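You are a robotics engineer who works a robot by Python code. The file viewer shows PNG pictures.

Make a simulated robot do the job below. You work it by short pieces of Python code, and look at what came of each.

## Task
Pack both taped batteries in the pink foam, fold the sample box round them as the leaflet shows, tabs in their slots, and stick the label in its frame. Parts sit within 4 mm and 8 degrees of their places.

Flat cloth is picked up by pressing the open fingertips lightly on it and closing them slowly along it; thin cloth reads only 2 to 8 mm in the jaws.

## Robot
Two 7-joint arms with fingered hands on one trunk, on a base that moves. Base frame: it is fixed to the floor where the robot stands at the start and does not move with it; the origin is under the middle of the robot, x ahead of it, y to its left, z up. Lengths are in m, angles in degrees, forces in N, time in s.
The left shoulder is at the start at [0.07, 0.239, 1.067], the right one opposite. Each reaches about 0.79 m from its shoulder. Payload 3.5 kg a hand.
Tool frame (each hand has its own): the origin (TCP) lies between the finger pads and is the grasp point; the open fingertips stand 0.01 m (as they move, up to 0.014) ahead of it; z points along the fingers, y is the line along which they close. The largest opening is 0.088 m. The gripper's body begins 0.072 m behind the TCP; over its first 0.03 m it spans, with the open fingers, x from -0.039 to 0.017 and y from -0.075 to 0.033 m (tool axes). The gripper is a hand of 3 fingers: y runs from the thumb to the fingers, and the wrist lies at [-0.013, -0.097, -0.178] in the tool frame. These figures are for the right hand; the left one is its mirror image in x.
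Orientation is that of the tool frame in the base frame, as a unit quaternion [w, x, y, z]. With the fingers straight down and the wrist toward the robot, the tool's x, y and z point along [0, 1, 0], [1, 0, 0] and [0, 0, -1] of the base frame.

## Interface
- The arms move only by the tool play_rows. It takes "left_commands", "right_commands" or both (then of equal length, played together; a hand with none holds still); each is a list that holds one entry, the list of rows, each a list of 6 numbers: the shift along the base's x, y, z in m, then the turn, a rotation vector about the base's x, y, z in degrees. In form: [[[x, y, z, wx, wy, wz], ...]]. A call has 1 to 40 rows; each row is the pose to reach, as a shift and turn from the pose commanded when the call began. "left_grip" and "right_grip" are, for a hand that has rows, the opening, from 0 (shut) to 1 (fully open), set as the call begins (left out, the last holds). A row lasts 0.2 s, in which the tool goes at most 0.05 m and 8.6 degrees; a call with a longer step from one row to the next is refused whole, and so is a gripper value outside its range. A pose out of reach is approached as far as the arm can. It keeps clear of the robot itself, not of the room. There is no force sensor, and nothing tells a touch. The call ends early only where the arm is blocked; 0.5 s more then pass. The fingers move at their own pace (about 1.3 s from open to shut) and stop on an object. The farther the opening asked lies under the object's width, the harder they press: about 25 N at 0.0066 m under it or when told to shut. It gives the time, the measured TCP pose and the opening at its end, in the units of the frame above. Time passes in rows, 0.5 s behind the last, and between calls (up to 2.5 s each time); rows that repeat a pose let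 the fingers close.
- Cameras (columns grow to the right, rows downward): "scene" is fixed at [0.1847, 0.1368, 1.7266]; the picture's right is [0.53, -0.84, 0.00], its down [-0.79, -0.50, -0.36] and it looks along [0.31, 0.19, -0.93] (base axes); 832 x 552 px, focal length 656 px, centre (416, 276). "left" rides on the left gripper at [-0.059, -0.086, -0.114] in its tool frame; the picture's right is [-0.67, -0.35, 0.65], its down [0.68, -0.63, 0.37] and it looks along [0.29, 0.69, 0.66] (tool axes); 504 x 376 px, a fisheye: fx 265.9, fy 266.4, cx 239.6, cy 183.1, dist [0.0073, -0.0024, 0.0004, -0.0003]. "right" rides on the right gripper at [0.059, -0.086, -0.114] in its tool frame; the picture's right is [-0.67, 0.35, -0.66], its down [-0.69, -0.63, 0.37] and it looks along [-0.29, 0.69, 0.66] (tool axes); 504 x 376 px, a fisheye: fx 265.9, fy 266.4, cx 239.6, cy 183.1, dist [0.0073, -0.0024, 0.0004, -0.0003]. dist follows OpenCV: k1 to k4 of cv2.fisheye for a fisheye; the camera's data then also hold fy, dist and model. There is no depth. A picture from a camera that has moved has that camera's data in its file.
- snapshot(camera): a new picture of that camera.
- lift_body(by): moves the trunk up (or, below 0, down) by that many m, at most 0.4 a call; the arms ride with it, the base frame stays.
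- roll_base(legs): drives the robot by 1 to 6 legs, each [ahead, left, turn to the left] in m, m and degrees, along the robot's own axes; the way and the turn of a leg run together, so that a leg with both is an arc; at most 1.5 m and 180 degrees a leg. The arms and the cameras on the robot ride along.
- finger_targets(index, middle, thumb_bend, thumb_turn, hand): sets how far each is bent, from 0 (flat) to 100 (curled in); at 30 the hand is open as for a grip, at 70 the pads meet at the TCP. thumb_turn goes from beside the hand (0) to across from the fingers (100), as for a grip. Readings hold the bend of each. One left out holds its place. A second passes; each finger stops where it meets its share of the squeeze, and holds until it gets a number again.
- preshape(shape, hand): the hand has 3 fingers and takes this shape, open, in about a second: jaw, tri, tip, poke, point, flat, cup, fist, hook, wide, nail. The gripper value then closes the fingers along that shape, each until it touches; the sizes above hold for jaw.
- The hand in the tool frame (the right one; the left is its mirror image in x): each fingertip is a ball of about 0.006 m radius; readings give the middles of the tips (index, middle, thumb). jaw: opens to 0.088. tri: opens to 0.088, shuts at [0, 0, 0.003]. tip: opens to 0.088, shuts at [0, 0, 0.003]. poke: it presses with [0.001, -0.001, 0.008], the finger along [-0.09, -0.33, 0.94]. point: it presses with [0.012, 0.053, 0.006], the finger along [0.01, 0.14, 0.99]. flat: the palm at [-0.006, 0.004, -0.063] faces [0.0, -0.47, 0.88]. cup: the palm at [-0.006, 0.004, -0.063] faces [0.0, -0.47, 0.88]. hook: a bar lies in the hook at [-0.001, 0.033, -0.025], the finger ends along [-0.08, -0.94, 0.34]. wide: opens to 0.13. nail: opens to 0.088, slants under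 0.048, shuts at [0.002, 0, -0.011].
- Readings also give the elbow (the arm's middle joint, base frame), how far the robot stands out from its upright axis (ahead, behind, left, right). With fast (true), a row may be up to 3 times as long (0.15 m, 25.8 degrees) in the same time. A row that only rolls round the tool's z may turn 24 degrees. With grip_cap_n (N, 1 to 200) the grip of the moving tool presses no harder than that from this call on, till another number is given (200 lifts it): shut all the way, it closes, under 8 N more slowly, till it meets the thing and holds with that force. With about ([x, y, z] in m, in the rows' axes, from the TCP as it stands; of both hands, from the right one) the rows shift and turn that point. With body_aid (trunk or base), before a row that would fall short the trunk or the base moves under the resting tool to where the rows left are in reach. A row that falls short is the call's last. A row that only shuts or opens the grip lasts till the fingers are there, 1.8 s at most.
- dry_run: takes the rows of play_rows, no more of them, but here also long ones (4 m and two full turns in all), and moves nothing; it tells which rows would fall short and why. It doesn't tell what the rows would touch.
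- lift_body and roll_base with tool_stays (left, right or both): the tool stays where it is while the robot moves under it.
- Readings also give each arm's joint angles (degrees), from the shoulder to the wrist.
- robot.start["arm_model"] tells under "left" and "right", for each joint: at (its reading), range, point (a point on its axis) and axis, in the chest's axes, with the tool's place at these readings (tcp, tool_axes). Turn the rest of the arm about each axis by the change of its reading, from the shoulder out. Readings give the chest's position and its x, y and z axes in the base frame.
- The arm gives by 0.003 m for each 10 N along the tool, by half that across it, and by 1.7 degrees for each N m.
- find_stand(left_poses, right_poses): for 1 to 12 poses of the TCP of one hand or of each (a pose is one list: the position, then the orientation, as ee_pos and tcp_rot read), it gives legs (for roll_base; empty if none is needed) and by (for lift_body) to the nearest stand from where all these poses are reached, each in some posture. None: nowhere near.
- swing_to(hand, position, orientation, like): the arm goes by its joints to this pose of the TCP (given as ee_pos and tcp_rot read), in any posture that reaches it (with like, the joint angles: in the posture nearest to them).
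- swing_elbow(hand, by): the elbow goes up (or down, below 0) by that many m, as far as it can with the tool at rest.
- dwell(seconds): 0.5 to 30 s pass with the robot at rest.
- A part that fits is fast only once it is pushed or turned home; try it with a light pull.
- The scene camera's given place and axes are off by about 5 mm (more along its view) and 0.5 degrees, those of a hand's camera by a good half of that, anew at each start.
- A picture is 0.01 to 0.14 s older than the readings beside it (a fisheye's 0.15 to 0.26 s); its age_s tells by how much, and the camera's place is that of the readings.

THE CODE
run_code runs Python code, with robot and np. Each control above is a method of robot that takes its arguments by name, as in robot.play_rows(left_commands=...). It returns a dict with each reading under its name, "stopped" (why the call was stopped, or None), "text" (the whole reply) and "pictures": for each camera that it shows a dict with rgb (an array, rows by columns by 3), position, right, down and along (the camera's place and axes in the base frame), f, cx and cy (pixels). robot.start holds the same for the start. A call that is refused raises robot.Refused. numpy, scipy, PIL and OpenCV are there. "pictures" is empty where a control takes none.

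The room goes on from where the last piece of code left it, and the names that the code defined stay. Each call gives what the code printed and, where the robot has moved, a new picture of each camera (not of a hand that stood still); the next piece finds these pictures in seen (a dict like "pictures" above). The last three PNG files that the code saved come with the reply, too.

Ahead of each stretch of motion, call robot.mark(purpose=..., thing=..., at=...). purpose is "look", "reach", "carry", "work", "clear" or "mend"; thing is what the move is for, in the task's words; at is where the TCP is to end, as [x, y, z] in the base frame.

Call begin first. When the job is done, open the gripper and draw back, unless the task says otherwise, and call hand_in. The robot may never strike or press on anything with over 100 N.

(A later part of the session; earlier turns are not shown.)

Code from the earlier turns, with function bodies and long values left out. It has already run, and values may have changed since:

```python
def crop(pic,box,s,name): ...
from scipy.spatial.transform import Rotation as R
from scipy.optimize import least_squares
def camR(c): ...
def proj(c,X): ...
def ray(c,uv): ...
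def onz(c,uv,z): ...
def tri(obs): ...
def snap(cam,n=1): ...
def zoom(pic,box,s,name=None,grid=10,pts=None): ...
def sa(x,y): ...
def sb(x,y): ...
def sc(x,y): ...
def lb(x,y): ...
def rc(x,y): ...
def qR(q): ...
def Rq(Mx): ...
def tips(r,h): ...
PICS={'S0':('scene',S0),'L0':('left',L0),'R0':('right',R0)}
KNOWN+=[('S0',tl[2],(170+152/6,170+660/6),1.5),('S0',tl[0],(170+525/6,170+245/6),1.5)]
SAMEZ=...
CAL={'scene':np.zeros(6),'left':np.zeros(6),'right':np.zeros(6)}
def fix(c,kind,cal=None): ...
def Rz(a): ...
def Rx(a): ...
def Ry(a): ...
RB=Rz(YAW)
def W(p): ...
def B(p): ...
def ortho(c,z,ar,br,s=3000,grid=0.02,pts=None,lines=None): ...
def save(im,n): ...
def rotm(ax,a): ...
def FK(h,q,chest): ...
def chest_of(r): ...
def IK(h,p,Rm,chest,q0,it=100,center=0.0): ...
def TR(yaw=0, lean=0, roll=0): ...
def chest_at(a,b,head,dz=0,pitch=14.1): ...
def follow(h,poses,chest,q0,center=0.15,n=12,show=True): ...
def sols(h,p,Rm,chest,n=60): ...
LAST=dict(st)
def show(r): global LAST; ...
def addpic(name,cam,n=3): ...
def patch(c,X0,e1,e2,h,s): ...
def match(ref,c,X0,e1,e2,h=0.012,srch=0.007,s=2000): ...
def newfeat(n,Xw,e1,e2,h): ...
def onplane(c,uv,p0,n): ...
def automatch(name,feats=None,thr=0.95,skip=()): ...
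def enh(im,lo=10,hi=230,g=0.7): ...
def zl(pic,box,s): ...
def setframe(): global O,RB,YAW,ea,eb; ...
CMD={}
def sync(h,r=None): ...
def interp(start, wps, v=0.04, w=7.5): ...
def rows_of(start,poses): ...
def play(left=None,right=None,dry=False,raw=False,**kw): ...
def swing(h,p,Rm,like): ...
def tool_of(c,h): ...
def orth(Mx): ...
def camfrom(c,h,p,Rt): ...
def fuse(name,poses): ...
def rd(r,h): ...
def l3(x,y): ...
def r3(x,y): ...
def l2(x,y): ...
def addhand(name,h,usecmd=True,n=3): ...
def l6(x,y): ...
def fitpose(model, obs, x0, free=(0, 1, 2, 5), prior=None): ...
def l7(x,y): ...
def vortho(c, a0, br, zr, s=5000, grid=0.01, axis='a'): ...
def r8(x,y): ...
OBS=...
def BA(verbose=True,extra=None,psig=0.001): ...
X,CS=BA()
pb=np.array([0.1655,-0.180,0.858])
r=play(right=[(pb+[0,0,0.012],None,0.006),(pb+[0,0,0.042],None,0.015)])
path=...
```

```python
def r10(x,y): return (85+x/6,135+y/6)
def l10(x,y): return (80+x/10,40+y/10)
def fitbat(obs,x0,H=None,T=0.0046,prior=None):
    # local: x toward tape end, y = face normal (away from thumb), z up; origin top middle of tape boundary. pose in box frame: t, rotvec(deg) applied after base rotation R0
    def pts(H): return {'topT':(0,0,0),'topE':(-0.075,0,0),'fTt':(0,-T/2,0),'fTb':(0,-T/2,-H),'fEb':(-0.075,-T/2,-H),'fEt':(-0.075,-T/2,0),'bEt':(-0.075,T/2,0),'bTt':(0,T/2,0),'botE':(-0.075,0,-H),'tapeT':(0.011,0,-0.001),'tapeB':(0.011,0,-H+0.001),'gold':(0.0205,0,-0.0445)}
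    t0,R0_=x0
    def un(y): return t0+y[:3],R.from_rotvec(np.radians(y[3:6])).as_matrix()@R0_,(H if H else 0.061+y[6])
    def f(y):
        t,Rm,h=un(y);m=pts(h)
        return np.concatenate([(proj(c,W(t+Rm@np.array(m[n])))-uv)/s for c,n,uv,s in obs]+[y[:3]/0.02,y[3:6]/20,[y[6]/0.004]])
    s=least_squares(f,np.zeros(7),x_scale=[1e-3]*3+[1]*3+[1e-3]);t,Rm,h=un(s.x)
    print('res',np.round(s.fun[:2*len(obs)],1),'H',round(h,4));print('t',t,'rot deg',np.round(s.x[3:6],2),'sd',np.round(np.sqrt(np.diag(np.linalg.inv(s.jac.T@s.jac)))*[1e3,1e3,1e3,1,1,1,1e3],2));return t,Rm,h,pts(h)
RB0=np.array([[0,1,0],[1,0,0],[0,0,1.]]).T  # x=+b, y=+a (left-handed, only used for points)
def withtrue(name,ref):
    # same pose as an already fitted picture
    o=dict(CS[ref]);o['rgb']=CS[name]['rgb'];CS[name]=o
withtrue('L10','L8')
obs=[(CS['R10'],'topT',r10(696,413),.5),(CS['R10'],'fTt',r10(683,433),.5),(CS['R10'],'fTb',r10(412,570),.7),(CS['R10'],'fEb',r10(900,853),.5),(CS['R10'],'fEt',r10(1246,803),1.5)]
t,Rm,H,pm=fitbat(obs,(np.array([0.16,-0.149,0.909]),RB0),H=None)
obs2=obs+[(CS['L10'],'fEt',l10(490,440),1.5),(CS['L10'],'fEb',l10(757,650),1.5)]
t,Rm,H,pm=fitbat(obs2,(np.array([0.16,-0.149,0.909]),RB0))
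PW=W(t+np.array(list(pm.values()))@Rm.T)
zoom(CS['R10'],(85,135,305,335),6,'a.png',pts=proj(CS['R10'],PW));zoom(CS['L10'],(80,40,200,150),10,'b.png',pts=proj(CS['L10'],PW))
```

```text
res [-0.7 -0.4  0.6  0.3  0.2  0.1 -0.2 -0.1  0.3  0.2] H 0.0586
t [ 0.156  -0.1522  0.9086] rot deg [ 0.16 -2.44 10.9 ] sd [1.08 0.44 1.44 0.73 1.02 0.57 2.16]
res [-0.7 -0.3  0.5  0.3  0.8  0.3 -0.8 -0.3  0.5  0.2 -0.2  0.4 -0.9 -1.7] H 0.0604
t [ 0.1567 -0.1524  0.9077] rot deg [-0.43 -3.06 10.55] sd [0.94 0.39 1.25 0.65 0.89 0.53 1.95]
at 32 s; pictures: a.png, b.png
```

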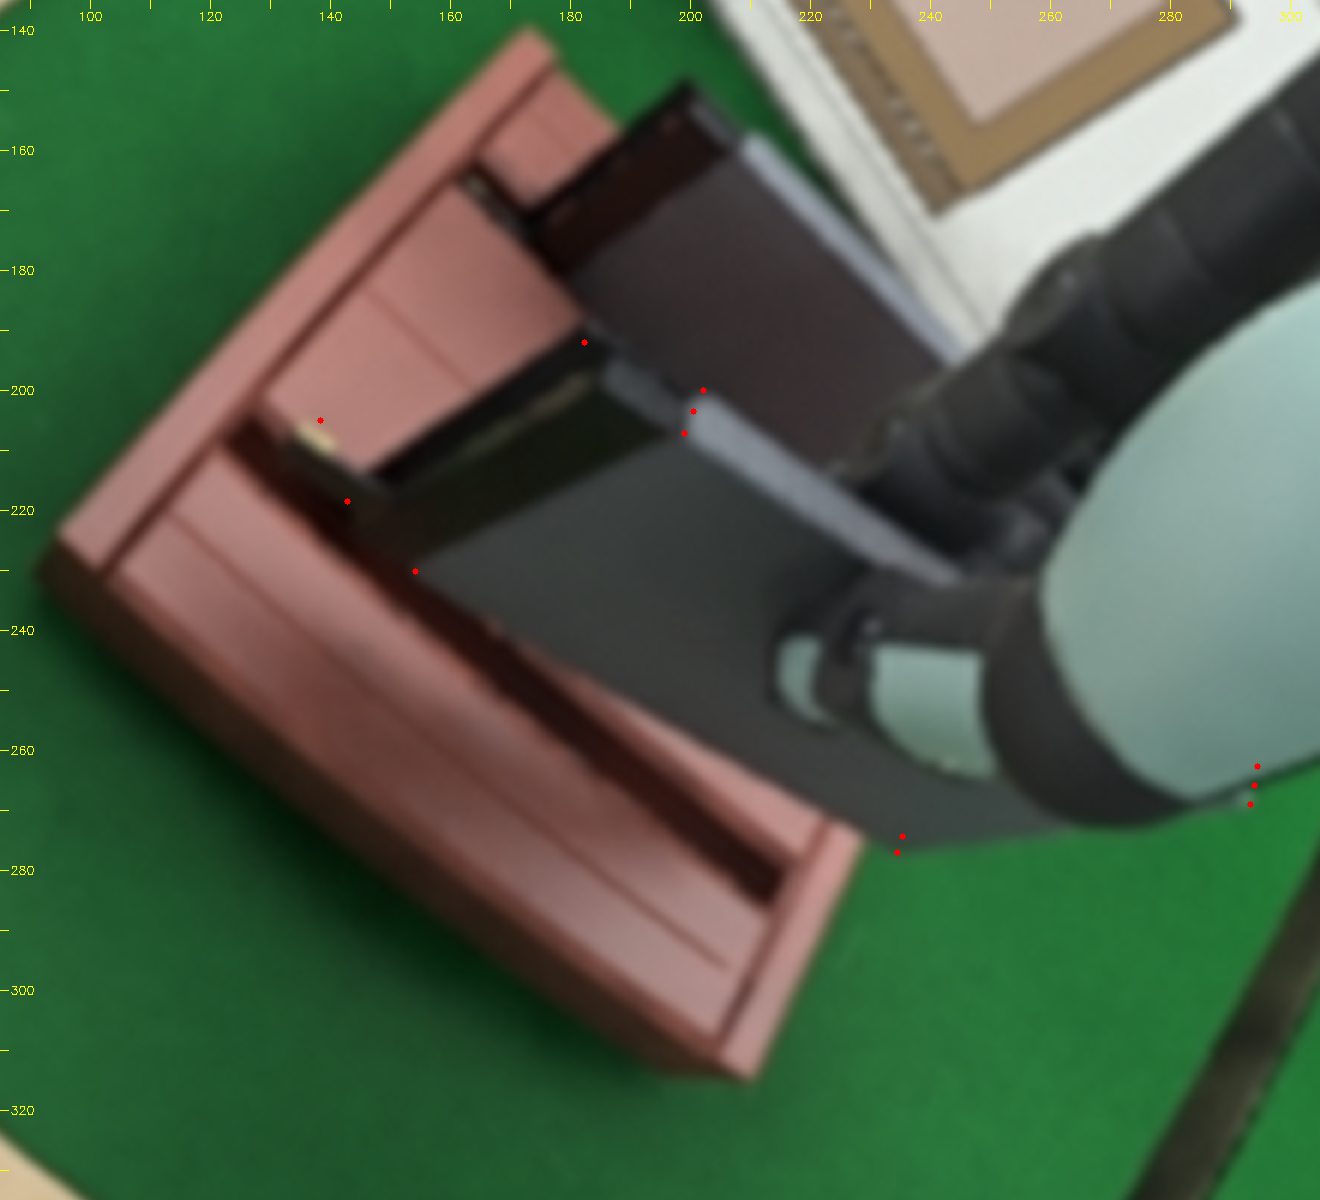

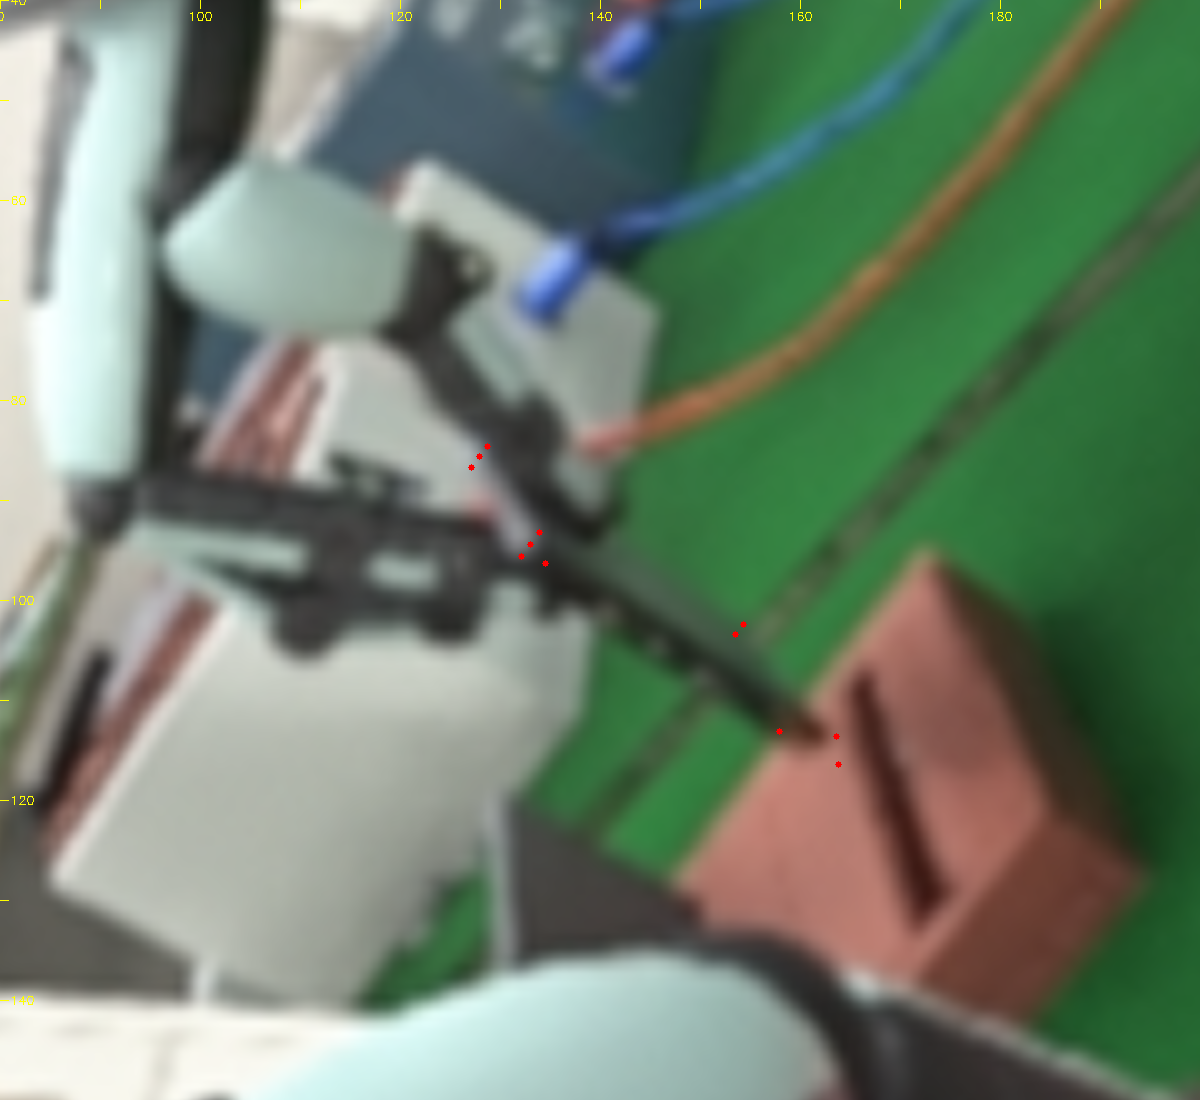

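```python
def tool_for_bat(t,Rm,toolW,t_des,R_des):
    # battery pose (box frame) measured with the tool at toolW (world) -> tool pose (box pos, world R) for the desired battery pose
    D=R_des@Rm.T; return t_des+D@(B(toolW[0])-t), RB@D@RB.T@toolW[1]
t1=np.array([0.1563,-0.1523,0.9082]);R1=R.from_rotvec(np.radians([0,-2.7,10.7])).as_matrix()@RB0
RBD=Rz(180)@RB0
pT,RT=tool_for_bat(t1,R1,PICS['R10'][1]['tool'],np.array([0.0256,0.001-0.026,0.848+0.059]),RBD);print(pT,RB.T@RT)
path=[([0.13,-0.135,0.905],TR(-35)),([0.09,-0.085,0.908],TR(-90)),([0.04,-0.02,0.905],TR(-160)),(pT+[0,0,0.003],RT),(pT,RT)]
play(right=path+[(pT+[0,0,-0.04],RT)],dry=True)
r=play(right=path)
print(r['right_fingertips'],r['right_bend'])
addhand('R11','right');addhand('L11','left');addpic('S11','scene')
zoom(CS['R11'],(100,130,340,350),5.5,'a.png')
zoom(CS['L11'],(170,10,340,175),7,'b.png')
zoom(CS['S11'],(385,255,510,370),10,'c.png')
```

```text
[0.0217 0.0032 0.8969] [[-0.1675 -0.9848  0.0464]
 [-0.9859  0.1674 -0.0052]
 [-0.0027 -0.0466 -0.9989]]
29 rows every row is in reach
right fingertips at the last pose, as now bent (base frame): [[0.434, 0.233, 0.853], [0.425, 0.243, 0.853], [0.441, 0.244, 0.854]]
t 39.1 stopped None
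left [0.096  0.1559 0.8794] y [-0.002 -1.     0.001] z [ 0.002 -0.001 -1.   ] w 0.0822 q [63.3, 53.6, -54.5, 82.5, 127.0, -77.5, -36.0]
right [0.023  0.0039 0.8964] y [-0.984  0.17  -0.041] z [ 0.04  -0.011 -0.999] w 0.0001 q [84.6, 16.2, -66.9, 57.5, -118.0, 127.5, 22.6]
   right meas-cmd mm [ 1.3  0.7 -0.5] deg [-0.3   0.35 -0.19]
[[0.0022, 0.0018, 0.003], [-0.0081, 0.0029, 0.0021], [-0.001, -0.0099, 0.0025]] [70.0, 71.0, 67.0, 100.0]
R11 tool [0.0219 0.004  0.8966] dev mm [[-0.9, 0.9, -0.2], [1.1, -0.1, -0.2], [-0.2, -0.8, 0.4]] [[0.01, 0.07, -0.05], [-0.16, 0.14, -0.07], [0.14, -0.21, 0.12]]
L11 tool [0.0959 0.1557 0.8802] dev mm [[0.8, 0.4, 1.0], [0.1, 0.2, -0.8], [-0.9, -0.7, -0.2]] [[-0.05, -0.15, -0.06], [0.0, 0.02, -0.02], [0.04, 0.13, 0.08]]
at 39 s; pictures: scene, right, a.png, b.png, c.png
```

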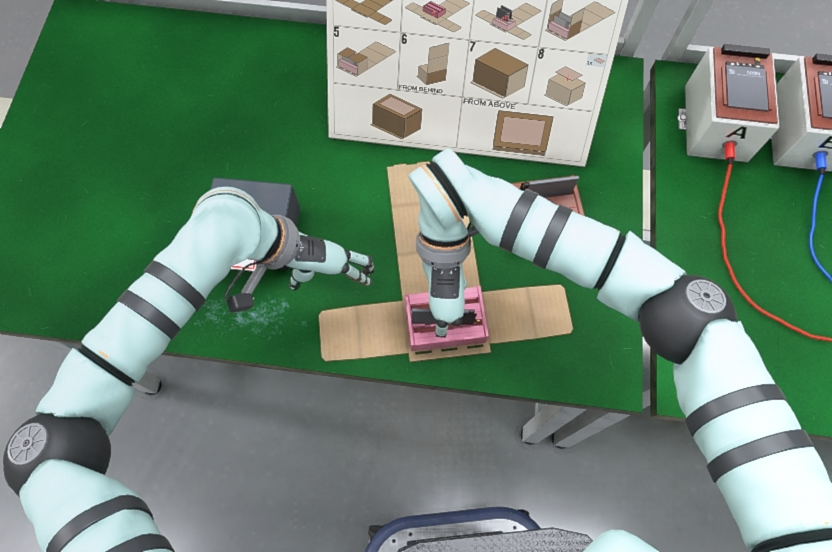

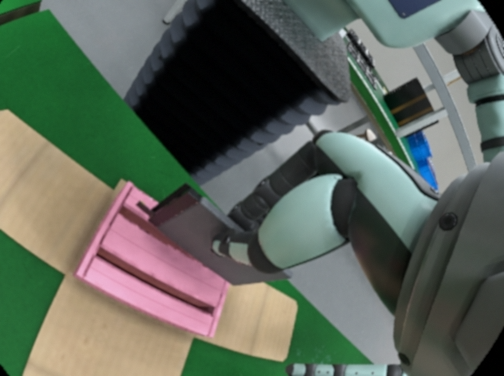

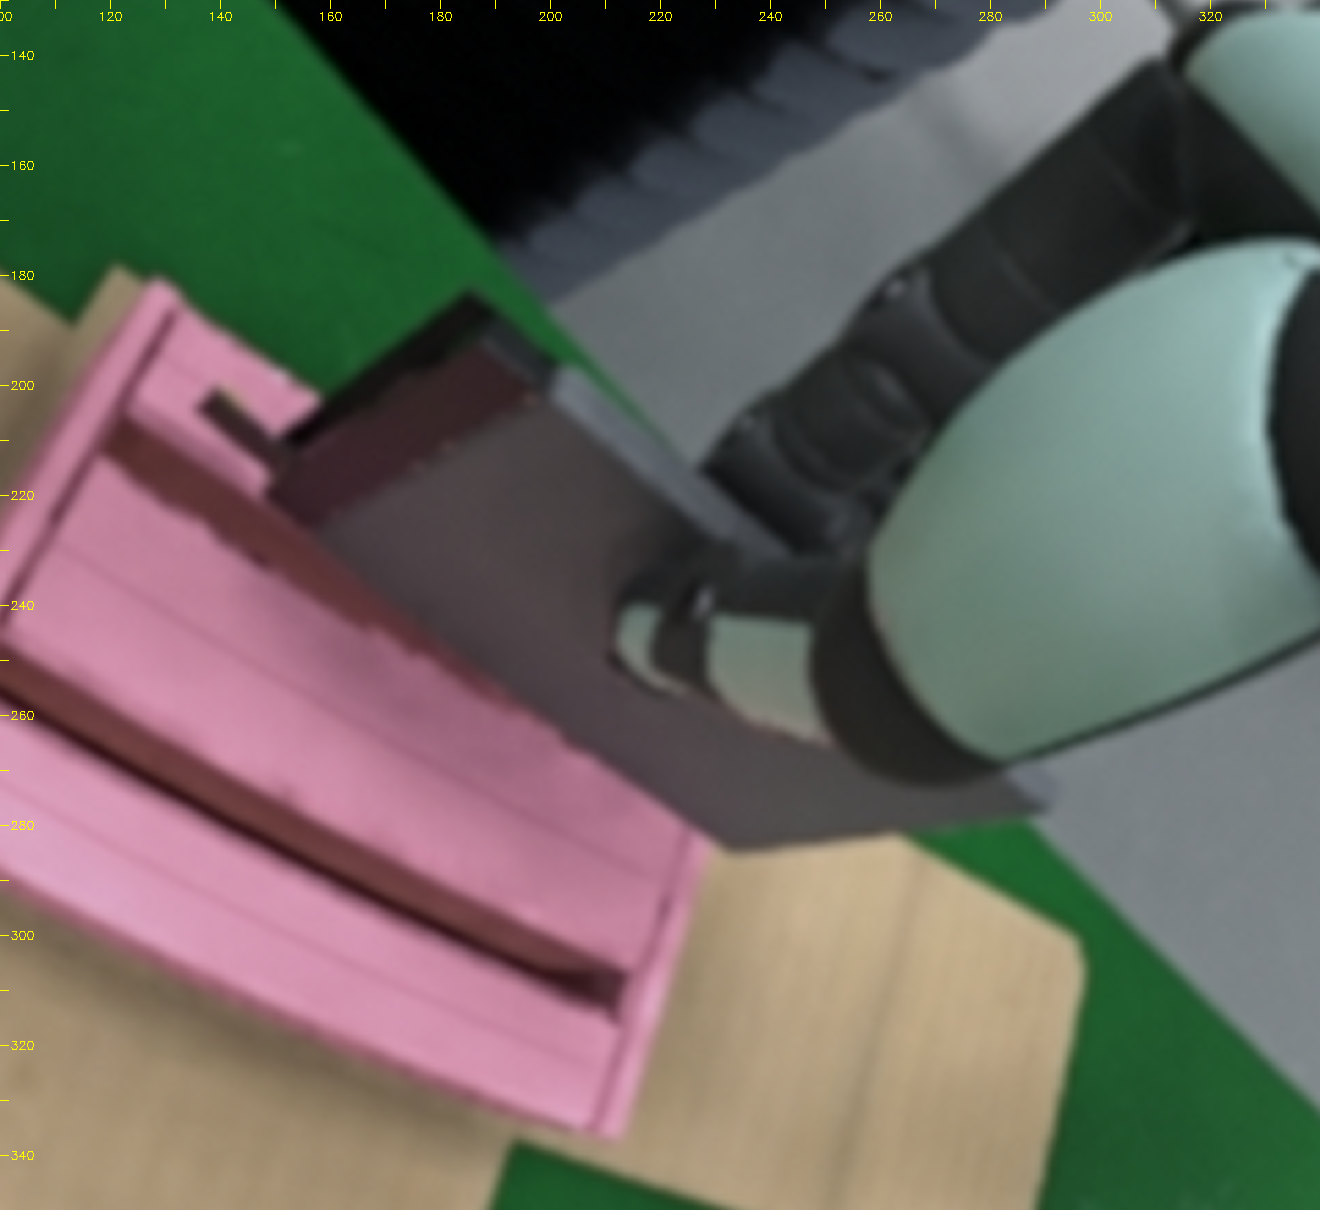

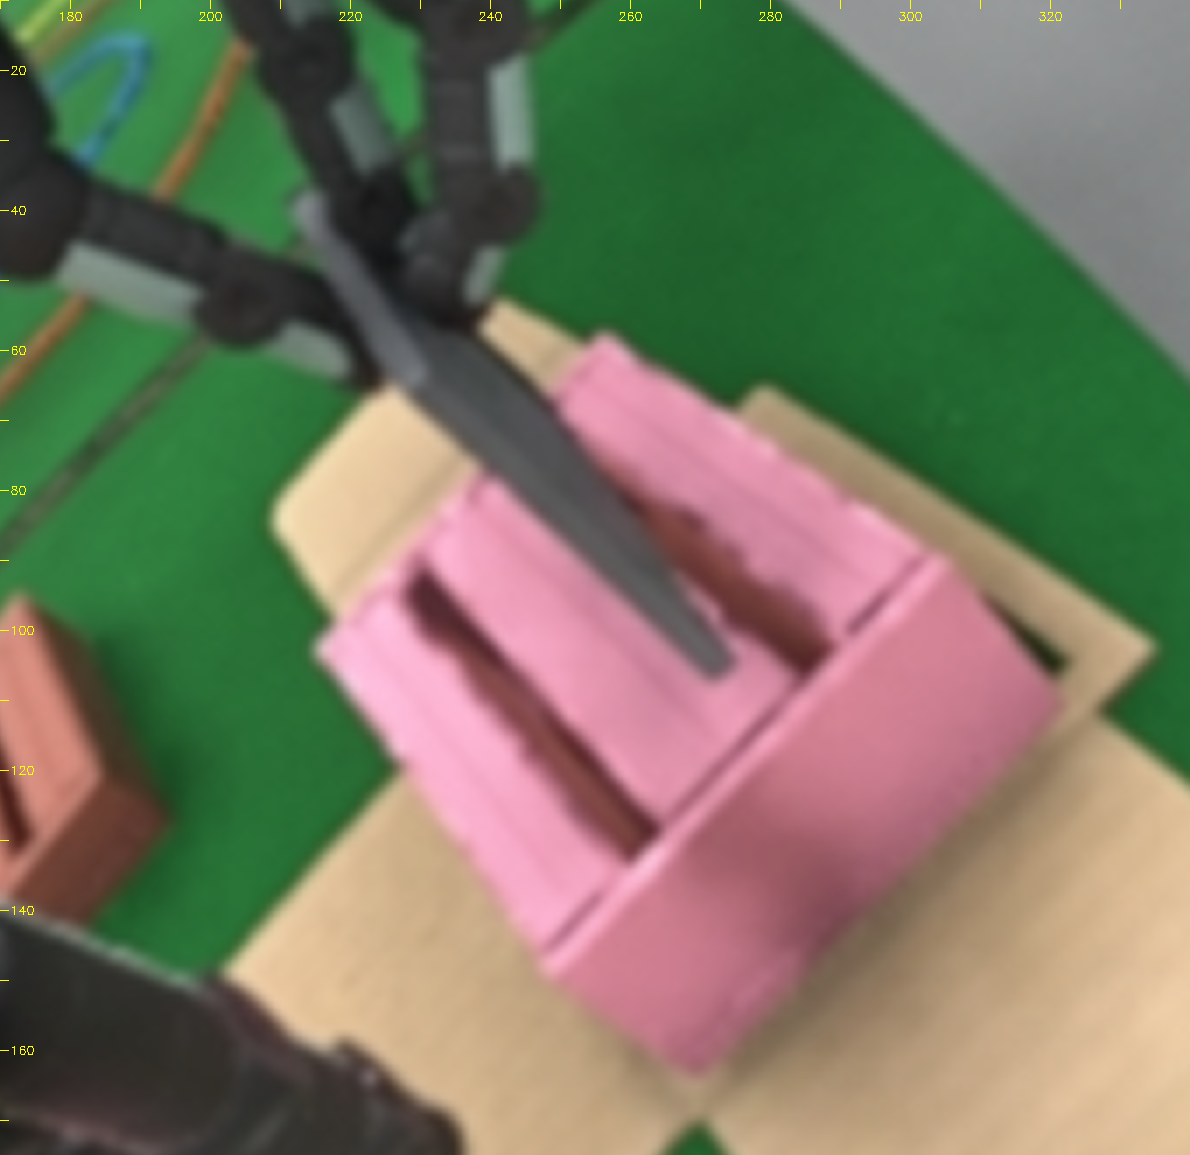

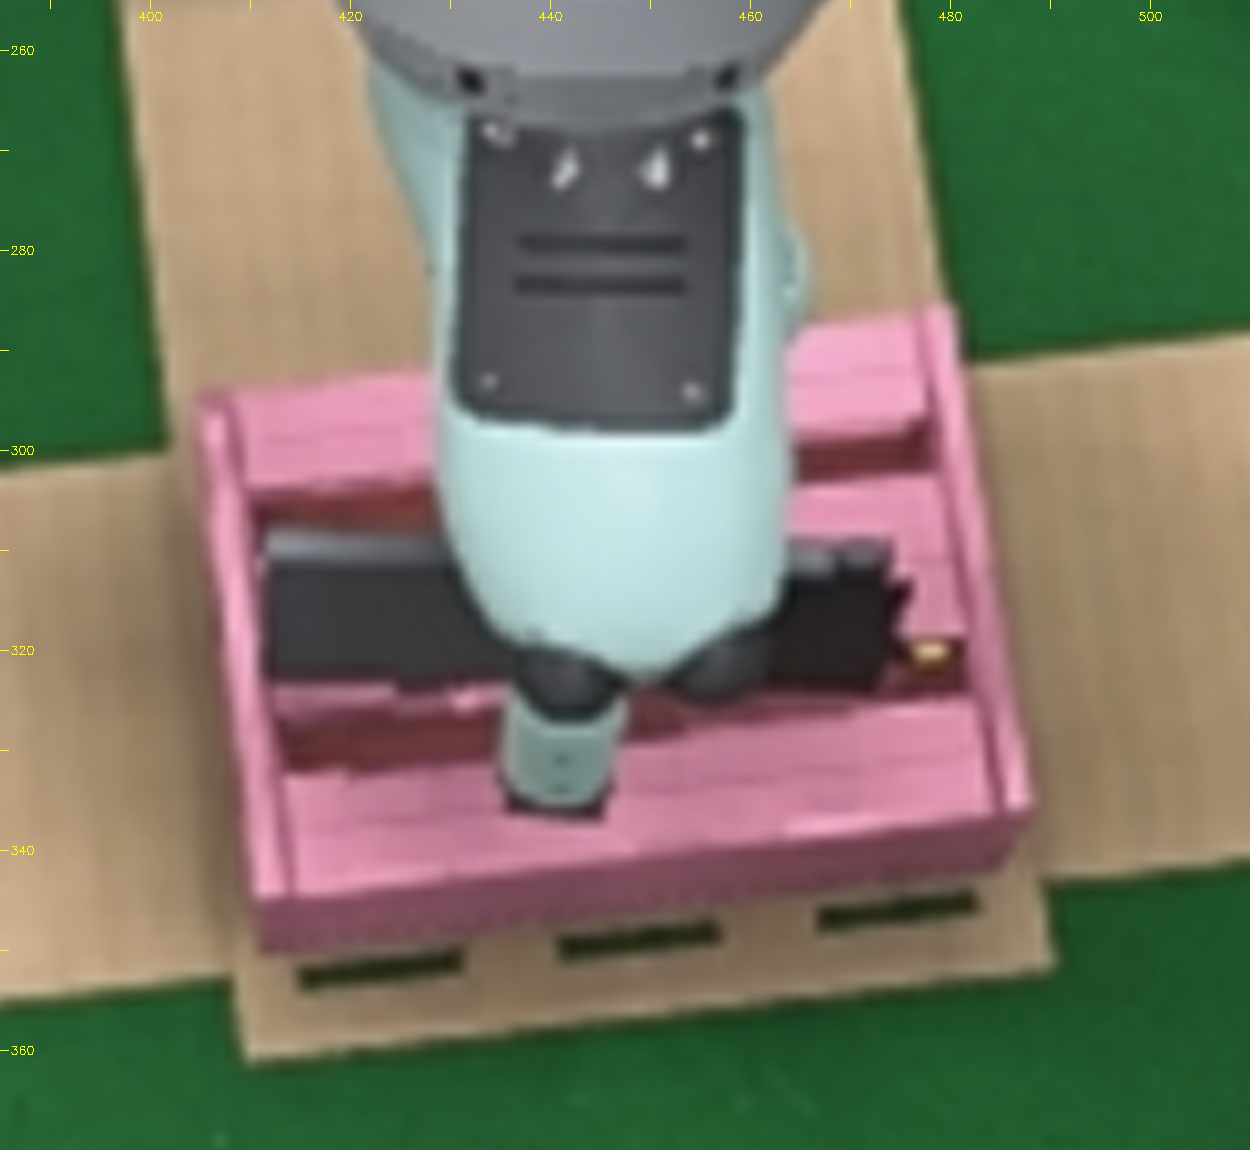

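```python
def r11(x,y): return (100+x/5.5,130+y/5.5)
def l11(x,y): return (170+x/7,10+y/7)
def s11(x,y): return (385+x/10,255+y/10)
automatch('R11',feats=['wLb','wLf','wRf']);automatch('L11',feats=['lipL','wLb','wLf','endL'])
OBS+=[('R11','lipR',r11(118,264),.5),('R11','inL',r11(514,1140),.5),('R11','f2FR',r11(156,276),.5),('R11','f2BL',r11(624,1141),.5),
('L11','f2FR',l11(606,331),.5),('L11','f2BR',l11(312,652),.5),('L11','f2BL',l11(548,968),.7),('L11','f2FL',l11(940,560),.7),('L11','lipR',l11(765,383),.5),('L11','inL',l11(700,1119),.5),
('S11','f2BL',s11(199,396),.4),('S11','f2BR',s11(953,303),.4),('S11','f2FR',s11(1034,808),.4),('S11','f2FL',s11(255,900),.4)]
SAMEZ.append(['f2BL','f2BR','f2FR','f2FL'])
X,CS=BA()
for n in ['slotM','lipL','lipR','f2BL','f2BR','f2FR','f2FL']: print(n,B(X[n]))
F2=B(np.array([X[n] for n in['f2FL','f2FR','f2BR','f2BL']]));print(F2.mean(0))
import inspect
def fitbat(obs,x0,H0=0.059,T=0.0046):
    def pts(H): return {'topT':(0,0,0),'topE':(-0.075,0,0),'fTt':(0,-T/2,0),'fTb':(0,-T/2,-H),'fEb':(-0.075,-T/2,-H),'fEt':(-0.075,-T/2,0),'bEt':(-0.075,T/2,0),'bEb':(-0.075,T/2,-H),'bTt':(0,T/2,0),'botE':(-0.075,0,-H),'botT':(0,0,-H),'tapeT':(0.011,0,-0.001),'tapeB':(0.011,0,-H+0.001),'gold':(0.0205,0,-0.0455)}
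    t0,R0_=x0
    def un(y): return t0+y[:3],R.from_rotvec(np.radians(y[3:6])).as_matrix()@R0_,H0+y[6]
    def f(y):
        t,Rm,h=un(y);m=pts(h)
        return np.concatenate([(proj(c,W(t+Rm@np.array(m[n])))-uv)/s for c,n,uv,s in obs]+[y[:3]/0.02,y[3:6]/20,[y[6]/0.002]])
    s=least_squares(f,np.zeros(7),x_scale=[1e-3]*3+[1]*3+[1e-3]);t,Rm,h=un(s.x);m=pts(h)
    print('res',np.round(s.fun[:2*len(obs)],1),'H',round(h,4));print('t',t,'rot deg',np.round(s.x[3:6],2),'sd',np.round(np.sqrt(np.diag(np.linalg.inv(s.jac.T@s.jac)))*[1e3,1e3,1e3,1,1,1,1e3],2))
    print({k:np.round(t+Rm@np.array(m[k]),4).tolist() for k in('botE','tapeB','gold')})
    return t,Rm,h,m
obs=[(CS['R11'],n,r11(*uv),.5) for n,uv in dict(topT=(562,381),fTt=(551,400),fTb=(318,529),fEb=(730,854),fEt=(1046,813)).items()]
obs+=[(CS['S11'],n,s11(*uv),.5) for n,uv in dict(topE=(266,543),topT=(836,558),bEb=(266,681)).items()]
obs+=[(CS['L11'],n,l11(*uv),.6) for n,uv in dict(topE=(415,377),botE=(723,670),topT=(302,200)).items()]
t,Rm,H,pm=fitbat(obs,(np.array([0.0256,-0.025,0.907]),RBD))
PW=W(t+np.array(list(pm.values()))@Rm.T)
zoom(CS['R11'],(100,130,340,350),5.5,'a.png',pts=proj(CS['R11'],PW))
zoom(CS['L11'],(170,10,340,175),7,'b.png',pts=proj(CS['L11'],PW))
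save(np.hstack([ortho(CS[n],F2[:,2].mean(),(-0.01,0.09),(-0.065,0.065),5500,grid=0.01) for n in('S10','R11')]),'c.png')
```

```text
R11 wLf(-1.5,-0.9|0.99)
L11 lipL(0.5,-0.2|0.99) wLb(0.7,-0.6|0.99) wLf(0.8,-0.5|1.00) endL(-0.4,0.0|0.99)
cost 56.841539681727845 528 {'scene': array([ 0.0034, -0.0016, -0.0046,  0.0057, -0.0047, -0.0017]), 'left': array([-0.001 , -0.0012,  0.0008,  0.0034, -0.0033, -0.0006]), 'right': array([-0.0002,  0.001 , -0.0012,  0.0022, -0.0003,  0.0013])}
L0 true [0.0763 0.2488 1.0799] true-fused mm [ 0.1 -0.7 -1. ] [0.   0.02 0.02] maxres 0.7
R0 true [-0.1381 -0.1475  1.0809] true-fused mm [-0.   0.4 -0.4] [0.04 0.06 0.02] maxres 0.7
L1 true [-0.1103  0.4534  1.1593] true-fused mm [-0.3 -0.1  0.3] [-0.03 -0.02  0.03] maxres 0.2
R1 true [-0.0345  0.0088  1.1637] true-fused mm [ 0.4 -0.2  3.1] [-0.02 -0.17  0.04] maxres 0.2
L2 true [0.1668 0.153  0.9696] true-fused mm [ 0.7 -0.5 -0.7] [ 0.07 -0.05 -0.03] maxres 0.8
L3 true [0.1656 0.1517 0.8765] true-fused mm [ 0.2 -0.7 -0.2] [ 0.04  0.02 -0.03] maxres 0.3
R3 true [ 0.1617 -0.1893  0.9415] true-fused mm [-1.1 -0.8 -2.3] [-0.01  0.09  0.02] maxres 0.3
L4 true [0.1633 0.1527 0.8236] true-fused mm [-0.3 -0.9  1. ] [-0.01 -0.03 -0.03] maxres 0.2
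L6 true [ 0.0435 -0.0001  0.8315] true-fused mm [-0.5 -0.4  0.2] [-0.02  0.02 -0.02] maxres 0.3
L7 true [0.0429 0.0003 0.8703] true-fused mm [-0.6  0.4 -1.8] [-0.07  0.09  0.02] maxres 0.2
R8 true [ 0.1697 -0.1754  0.8835] true-fused mm [1.2 1.6 0.1] [ 0.03 -0.03 -0.02] maxres 0.3
L8 true [0.0952 0.1557 0.882 ] true-fused mm [0.1 0.8 1.7] [-0.13 -0.03  0.02] maxres 0.5
R11 true [0.0225 0.0046 0.8965] true-fused mm [ 0.6  0.6 -0.1] [ 0.   -0.03 -0.04] maxres 0.9
L11 true [0.0953 0.1562 0.8806] true-fused mm [-0.6  0.5  0.4] [-0.03 -0.03  0.02] maxres 1.2
slotM [-0.0004 -0.0005  0.8041]
lipL [-0.0123  0.059   0.8041]
lipR [-0.0117 -0.0597  0.8041]
f2BL [0.0789 0.0548 0.8385]
f2BR [ 0.0802 -0.0553  0.8385]
f2FR [ 0.0035 -0.0553  0.8384]
f2FL [0.0038 0.0551 0.8385]
[ 0.0416 -0.0002  0.8385]
res [-0.2 -0.9 -0.2 -1.4 -2.5  0.3  1.5 -0.4  0.7  1.2 -0.8 -0.5 -1.3 -1.1 -1.3  0.2  0.9  1.5  0.6 -0.8  0.1 -0.1] H 0.0574
t [ 0.0233 -0.0235  0.9062] rot deg [ 0.49 -0.24 -7.9 ] sd [0.23 0.16 0.29 0.25 0.32 0.23 0.51]
{'botE': [0.0338, 0.0512, 0.8494], 'tapeB': [0.022, -0.034, 0.8497], 'gold': [0.0207, -0.0435, 0.8605]}
at 39 s; pictures: a.png, b.png, c.png
```

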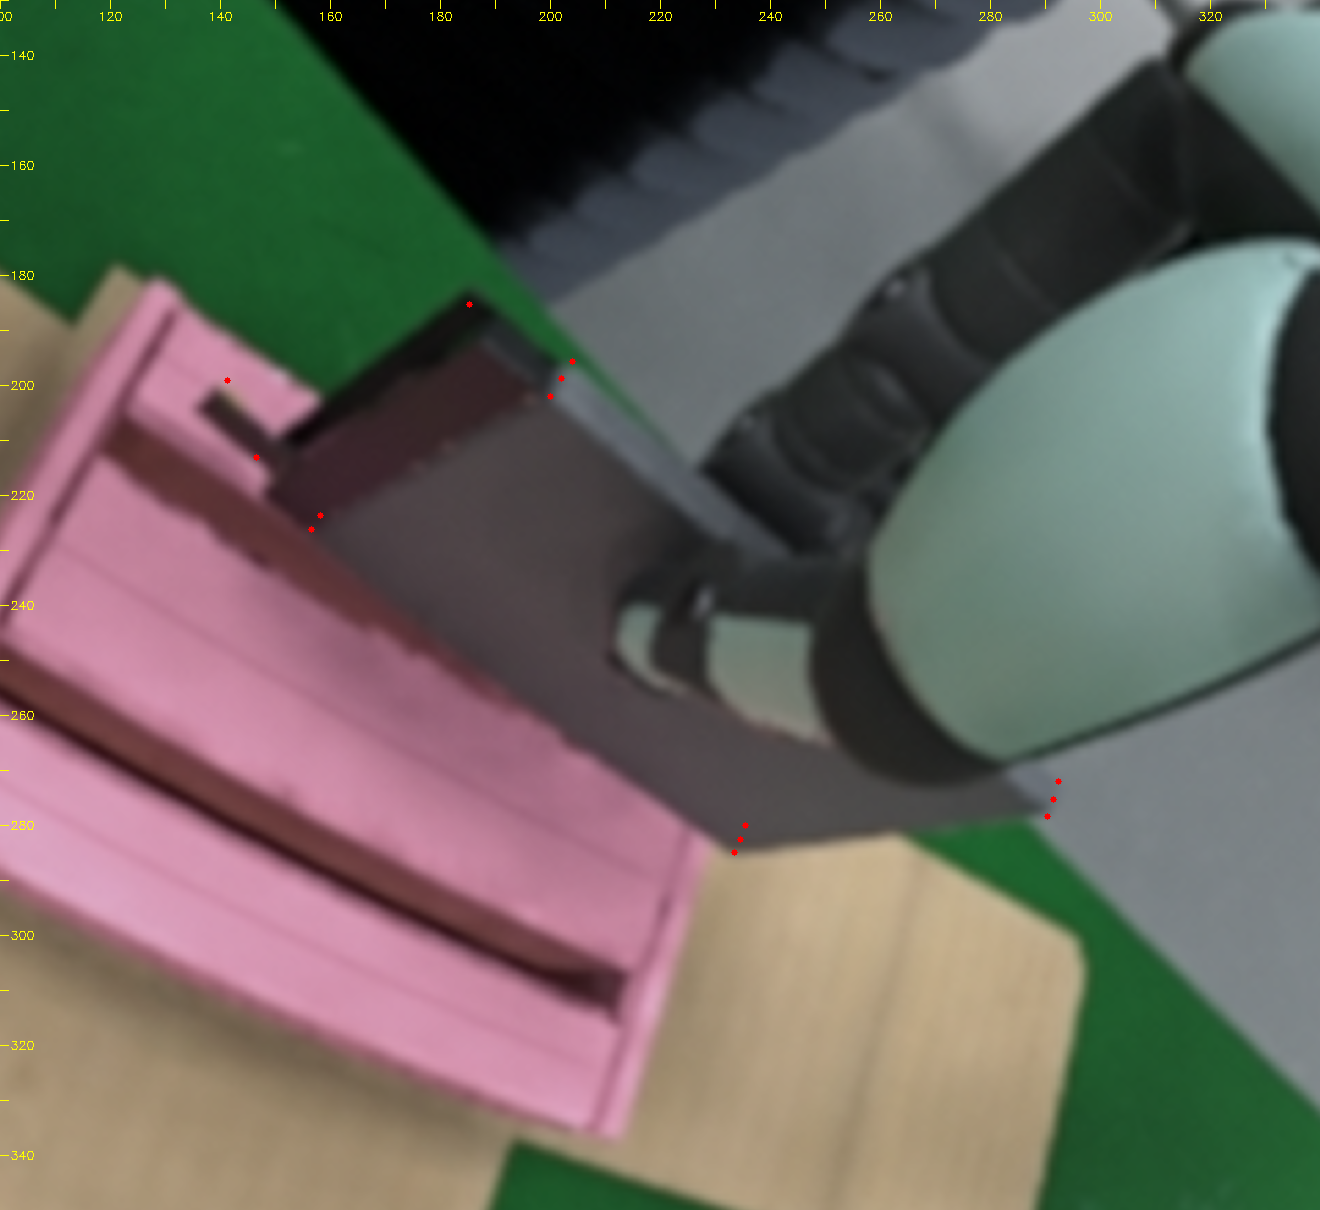

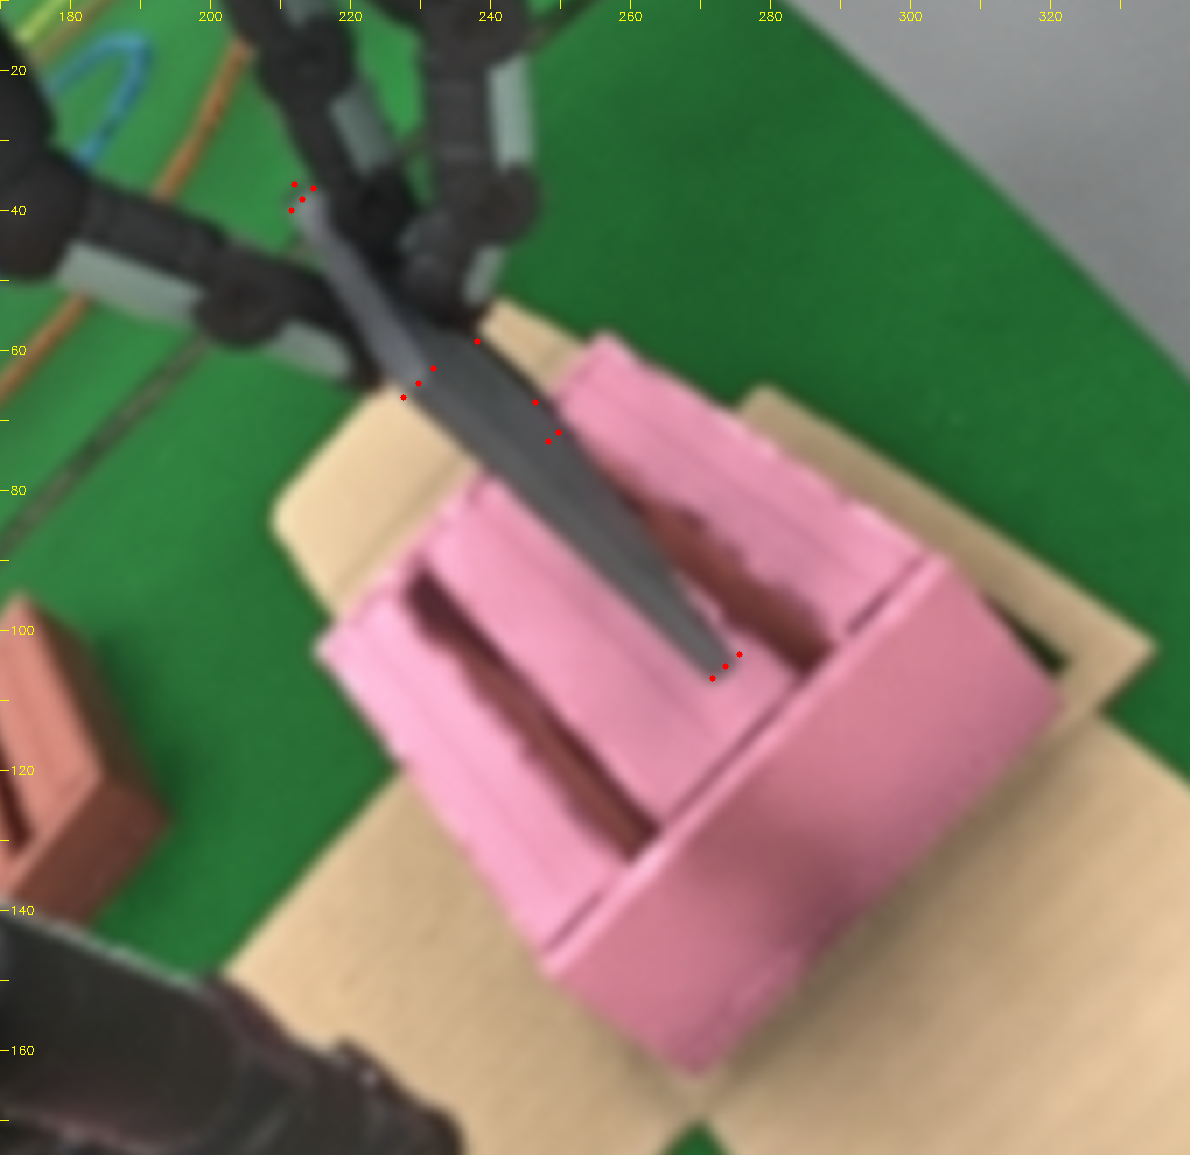

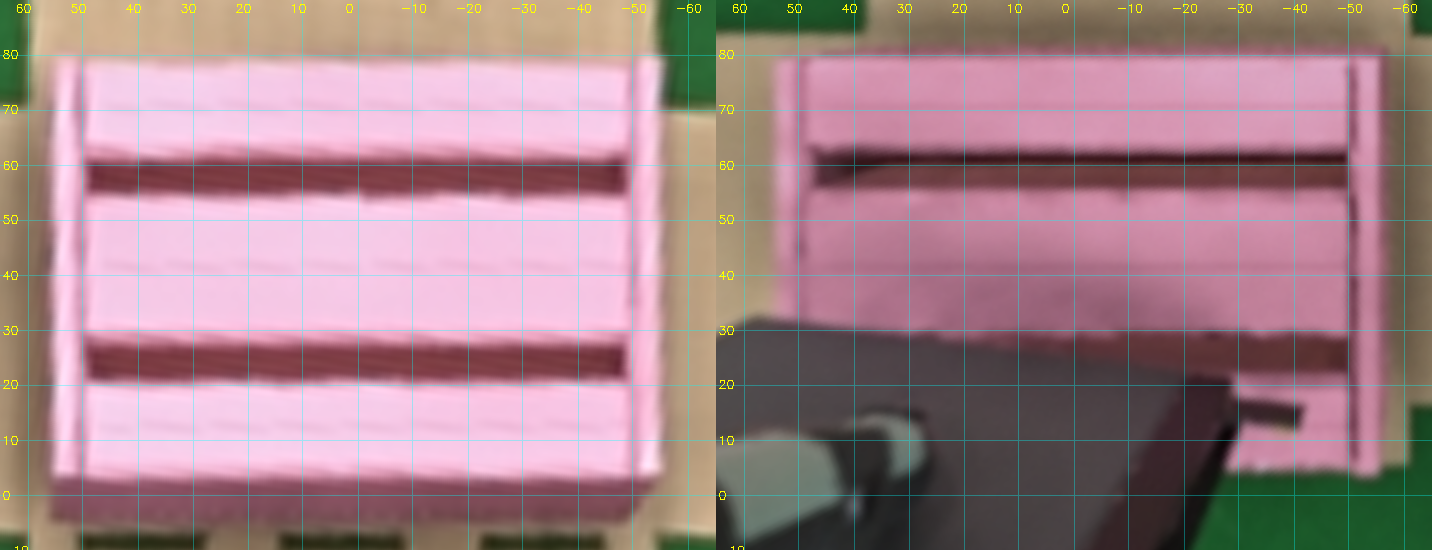

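```python
def corr(t,Rm,t_des,R_des,h='right'):
    return tool_for_bat(t,Rm,CMD[h],t_des,R_des)
RBD2=Rz(0.2)@RBD
p2,R2=corr(t,Rm,np.array([0.0250,-0.0268,0.8395+H]),RBD2);print(p2)
r=play(right=[(p2+[0,0,0.005],R2,0.004),(p2,R2,0.003)])
print(r['right_fingertips'],r['right_bend'])
addhand('R12','right');addhand('L12','left');addpic('S12','scene');withtrue('L12','L11')
zoom(CS['R12'],(70,130,310,350),5.5,'a.png')
zoom(CS['L12'],(170,10,340,175),7,'b.png')
zoom(CS['S12'],(385,255,510,370),10,'c.png')
```

```text
[ 0.0196 -0.0006  0.8874]
t 40.2 stopped None
left [0.096  0.1557 0.8794] y [-0.002 -1.    -0.001] z [ 0.003  0.001 -1.   ] w 0.0822 q [63.3, 53.6, -54.5, 82.5, 127.0, -77.5, -36.0]
right [0.0213 0.0005 0.8863] y [-0.999  0.032 -0.04 ] z [ 0.04  -0.015 -0.999] w 0.0001 q [86.7, 14.6, -72.2, 54.8, -117.6, 129.5, 13.1]
   right meas-cmd mm [ 1.6  1.1 -1.1] deg [-0.41  0.19 -0.34]
[[0.0022, 0.0018, 0.003], [-0.0081, 0.0029, 0.0021], [-0.002, -0.01, 0.0034]] [70.0, 71.0, 67.0, 100.0]
R12 tool [0.0202 0.0007 0.8868] dev mm [[-0.4, 1.5, -0.1], [1.0, -0.2, -0.5], [-0.6, -1.3, 0.6]] [[-0.09, 0.16, -0.12], [-0.16, 0.01, -0.11], [0.25, -0.18, 0.23]]
L12 tool [0.0959 0.1556 0.8802] dev mm [[0.8, 0.4, 0.9], [0.1, 0.2, -0.8], [-0.9, -0.6, -0.2]] [[-0.08, -0.14, -0.07], [0.07, -0.0, -0.01], [0.0, 0.14, 0.09]]
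at 40 s; pictures: scene, right, a.png, b.png, c.png
```

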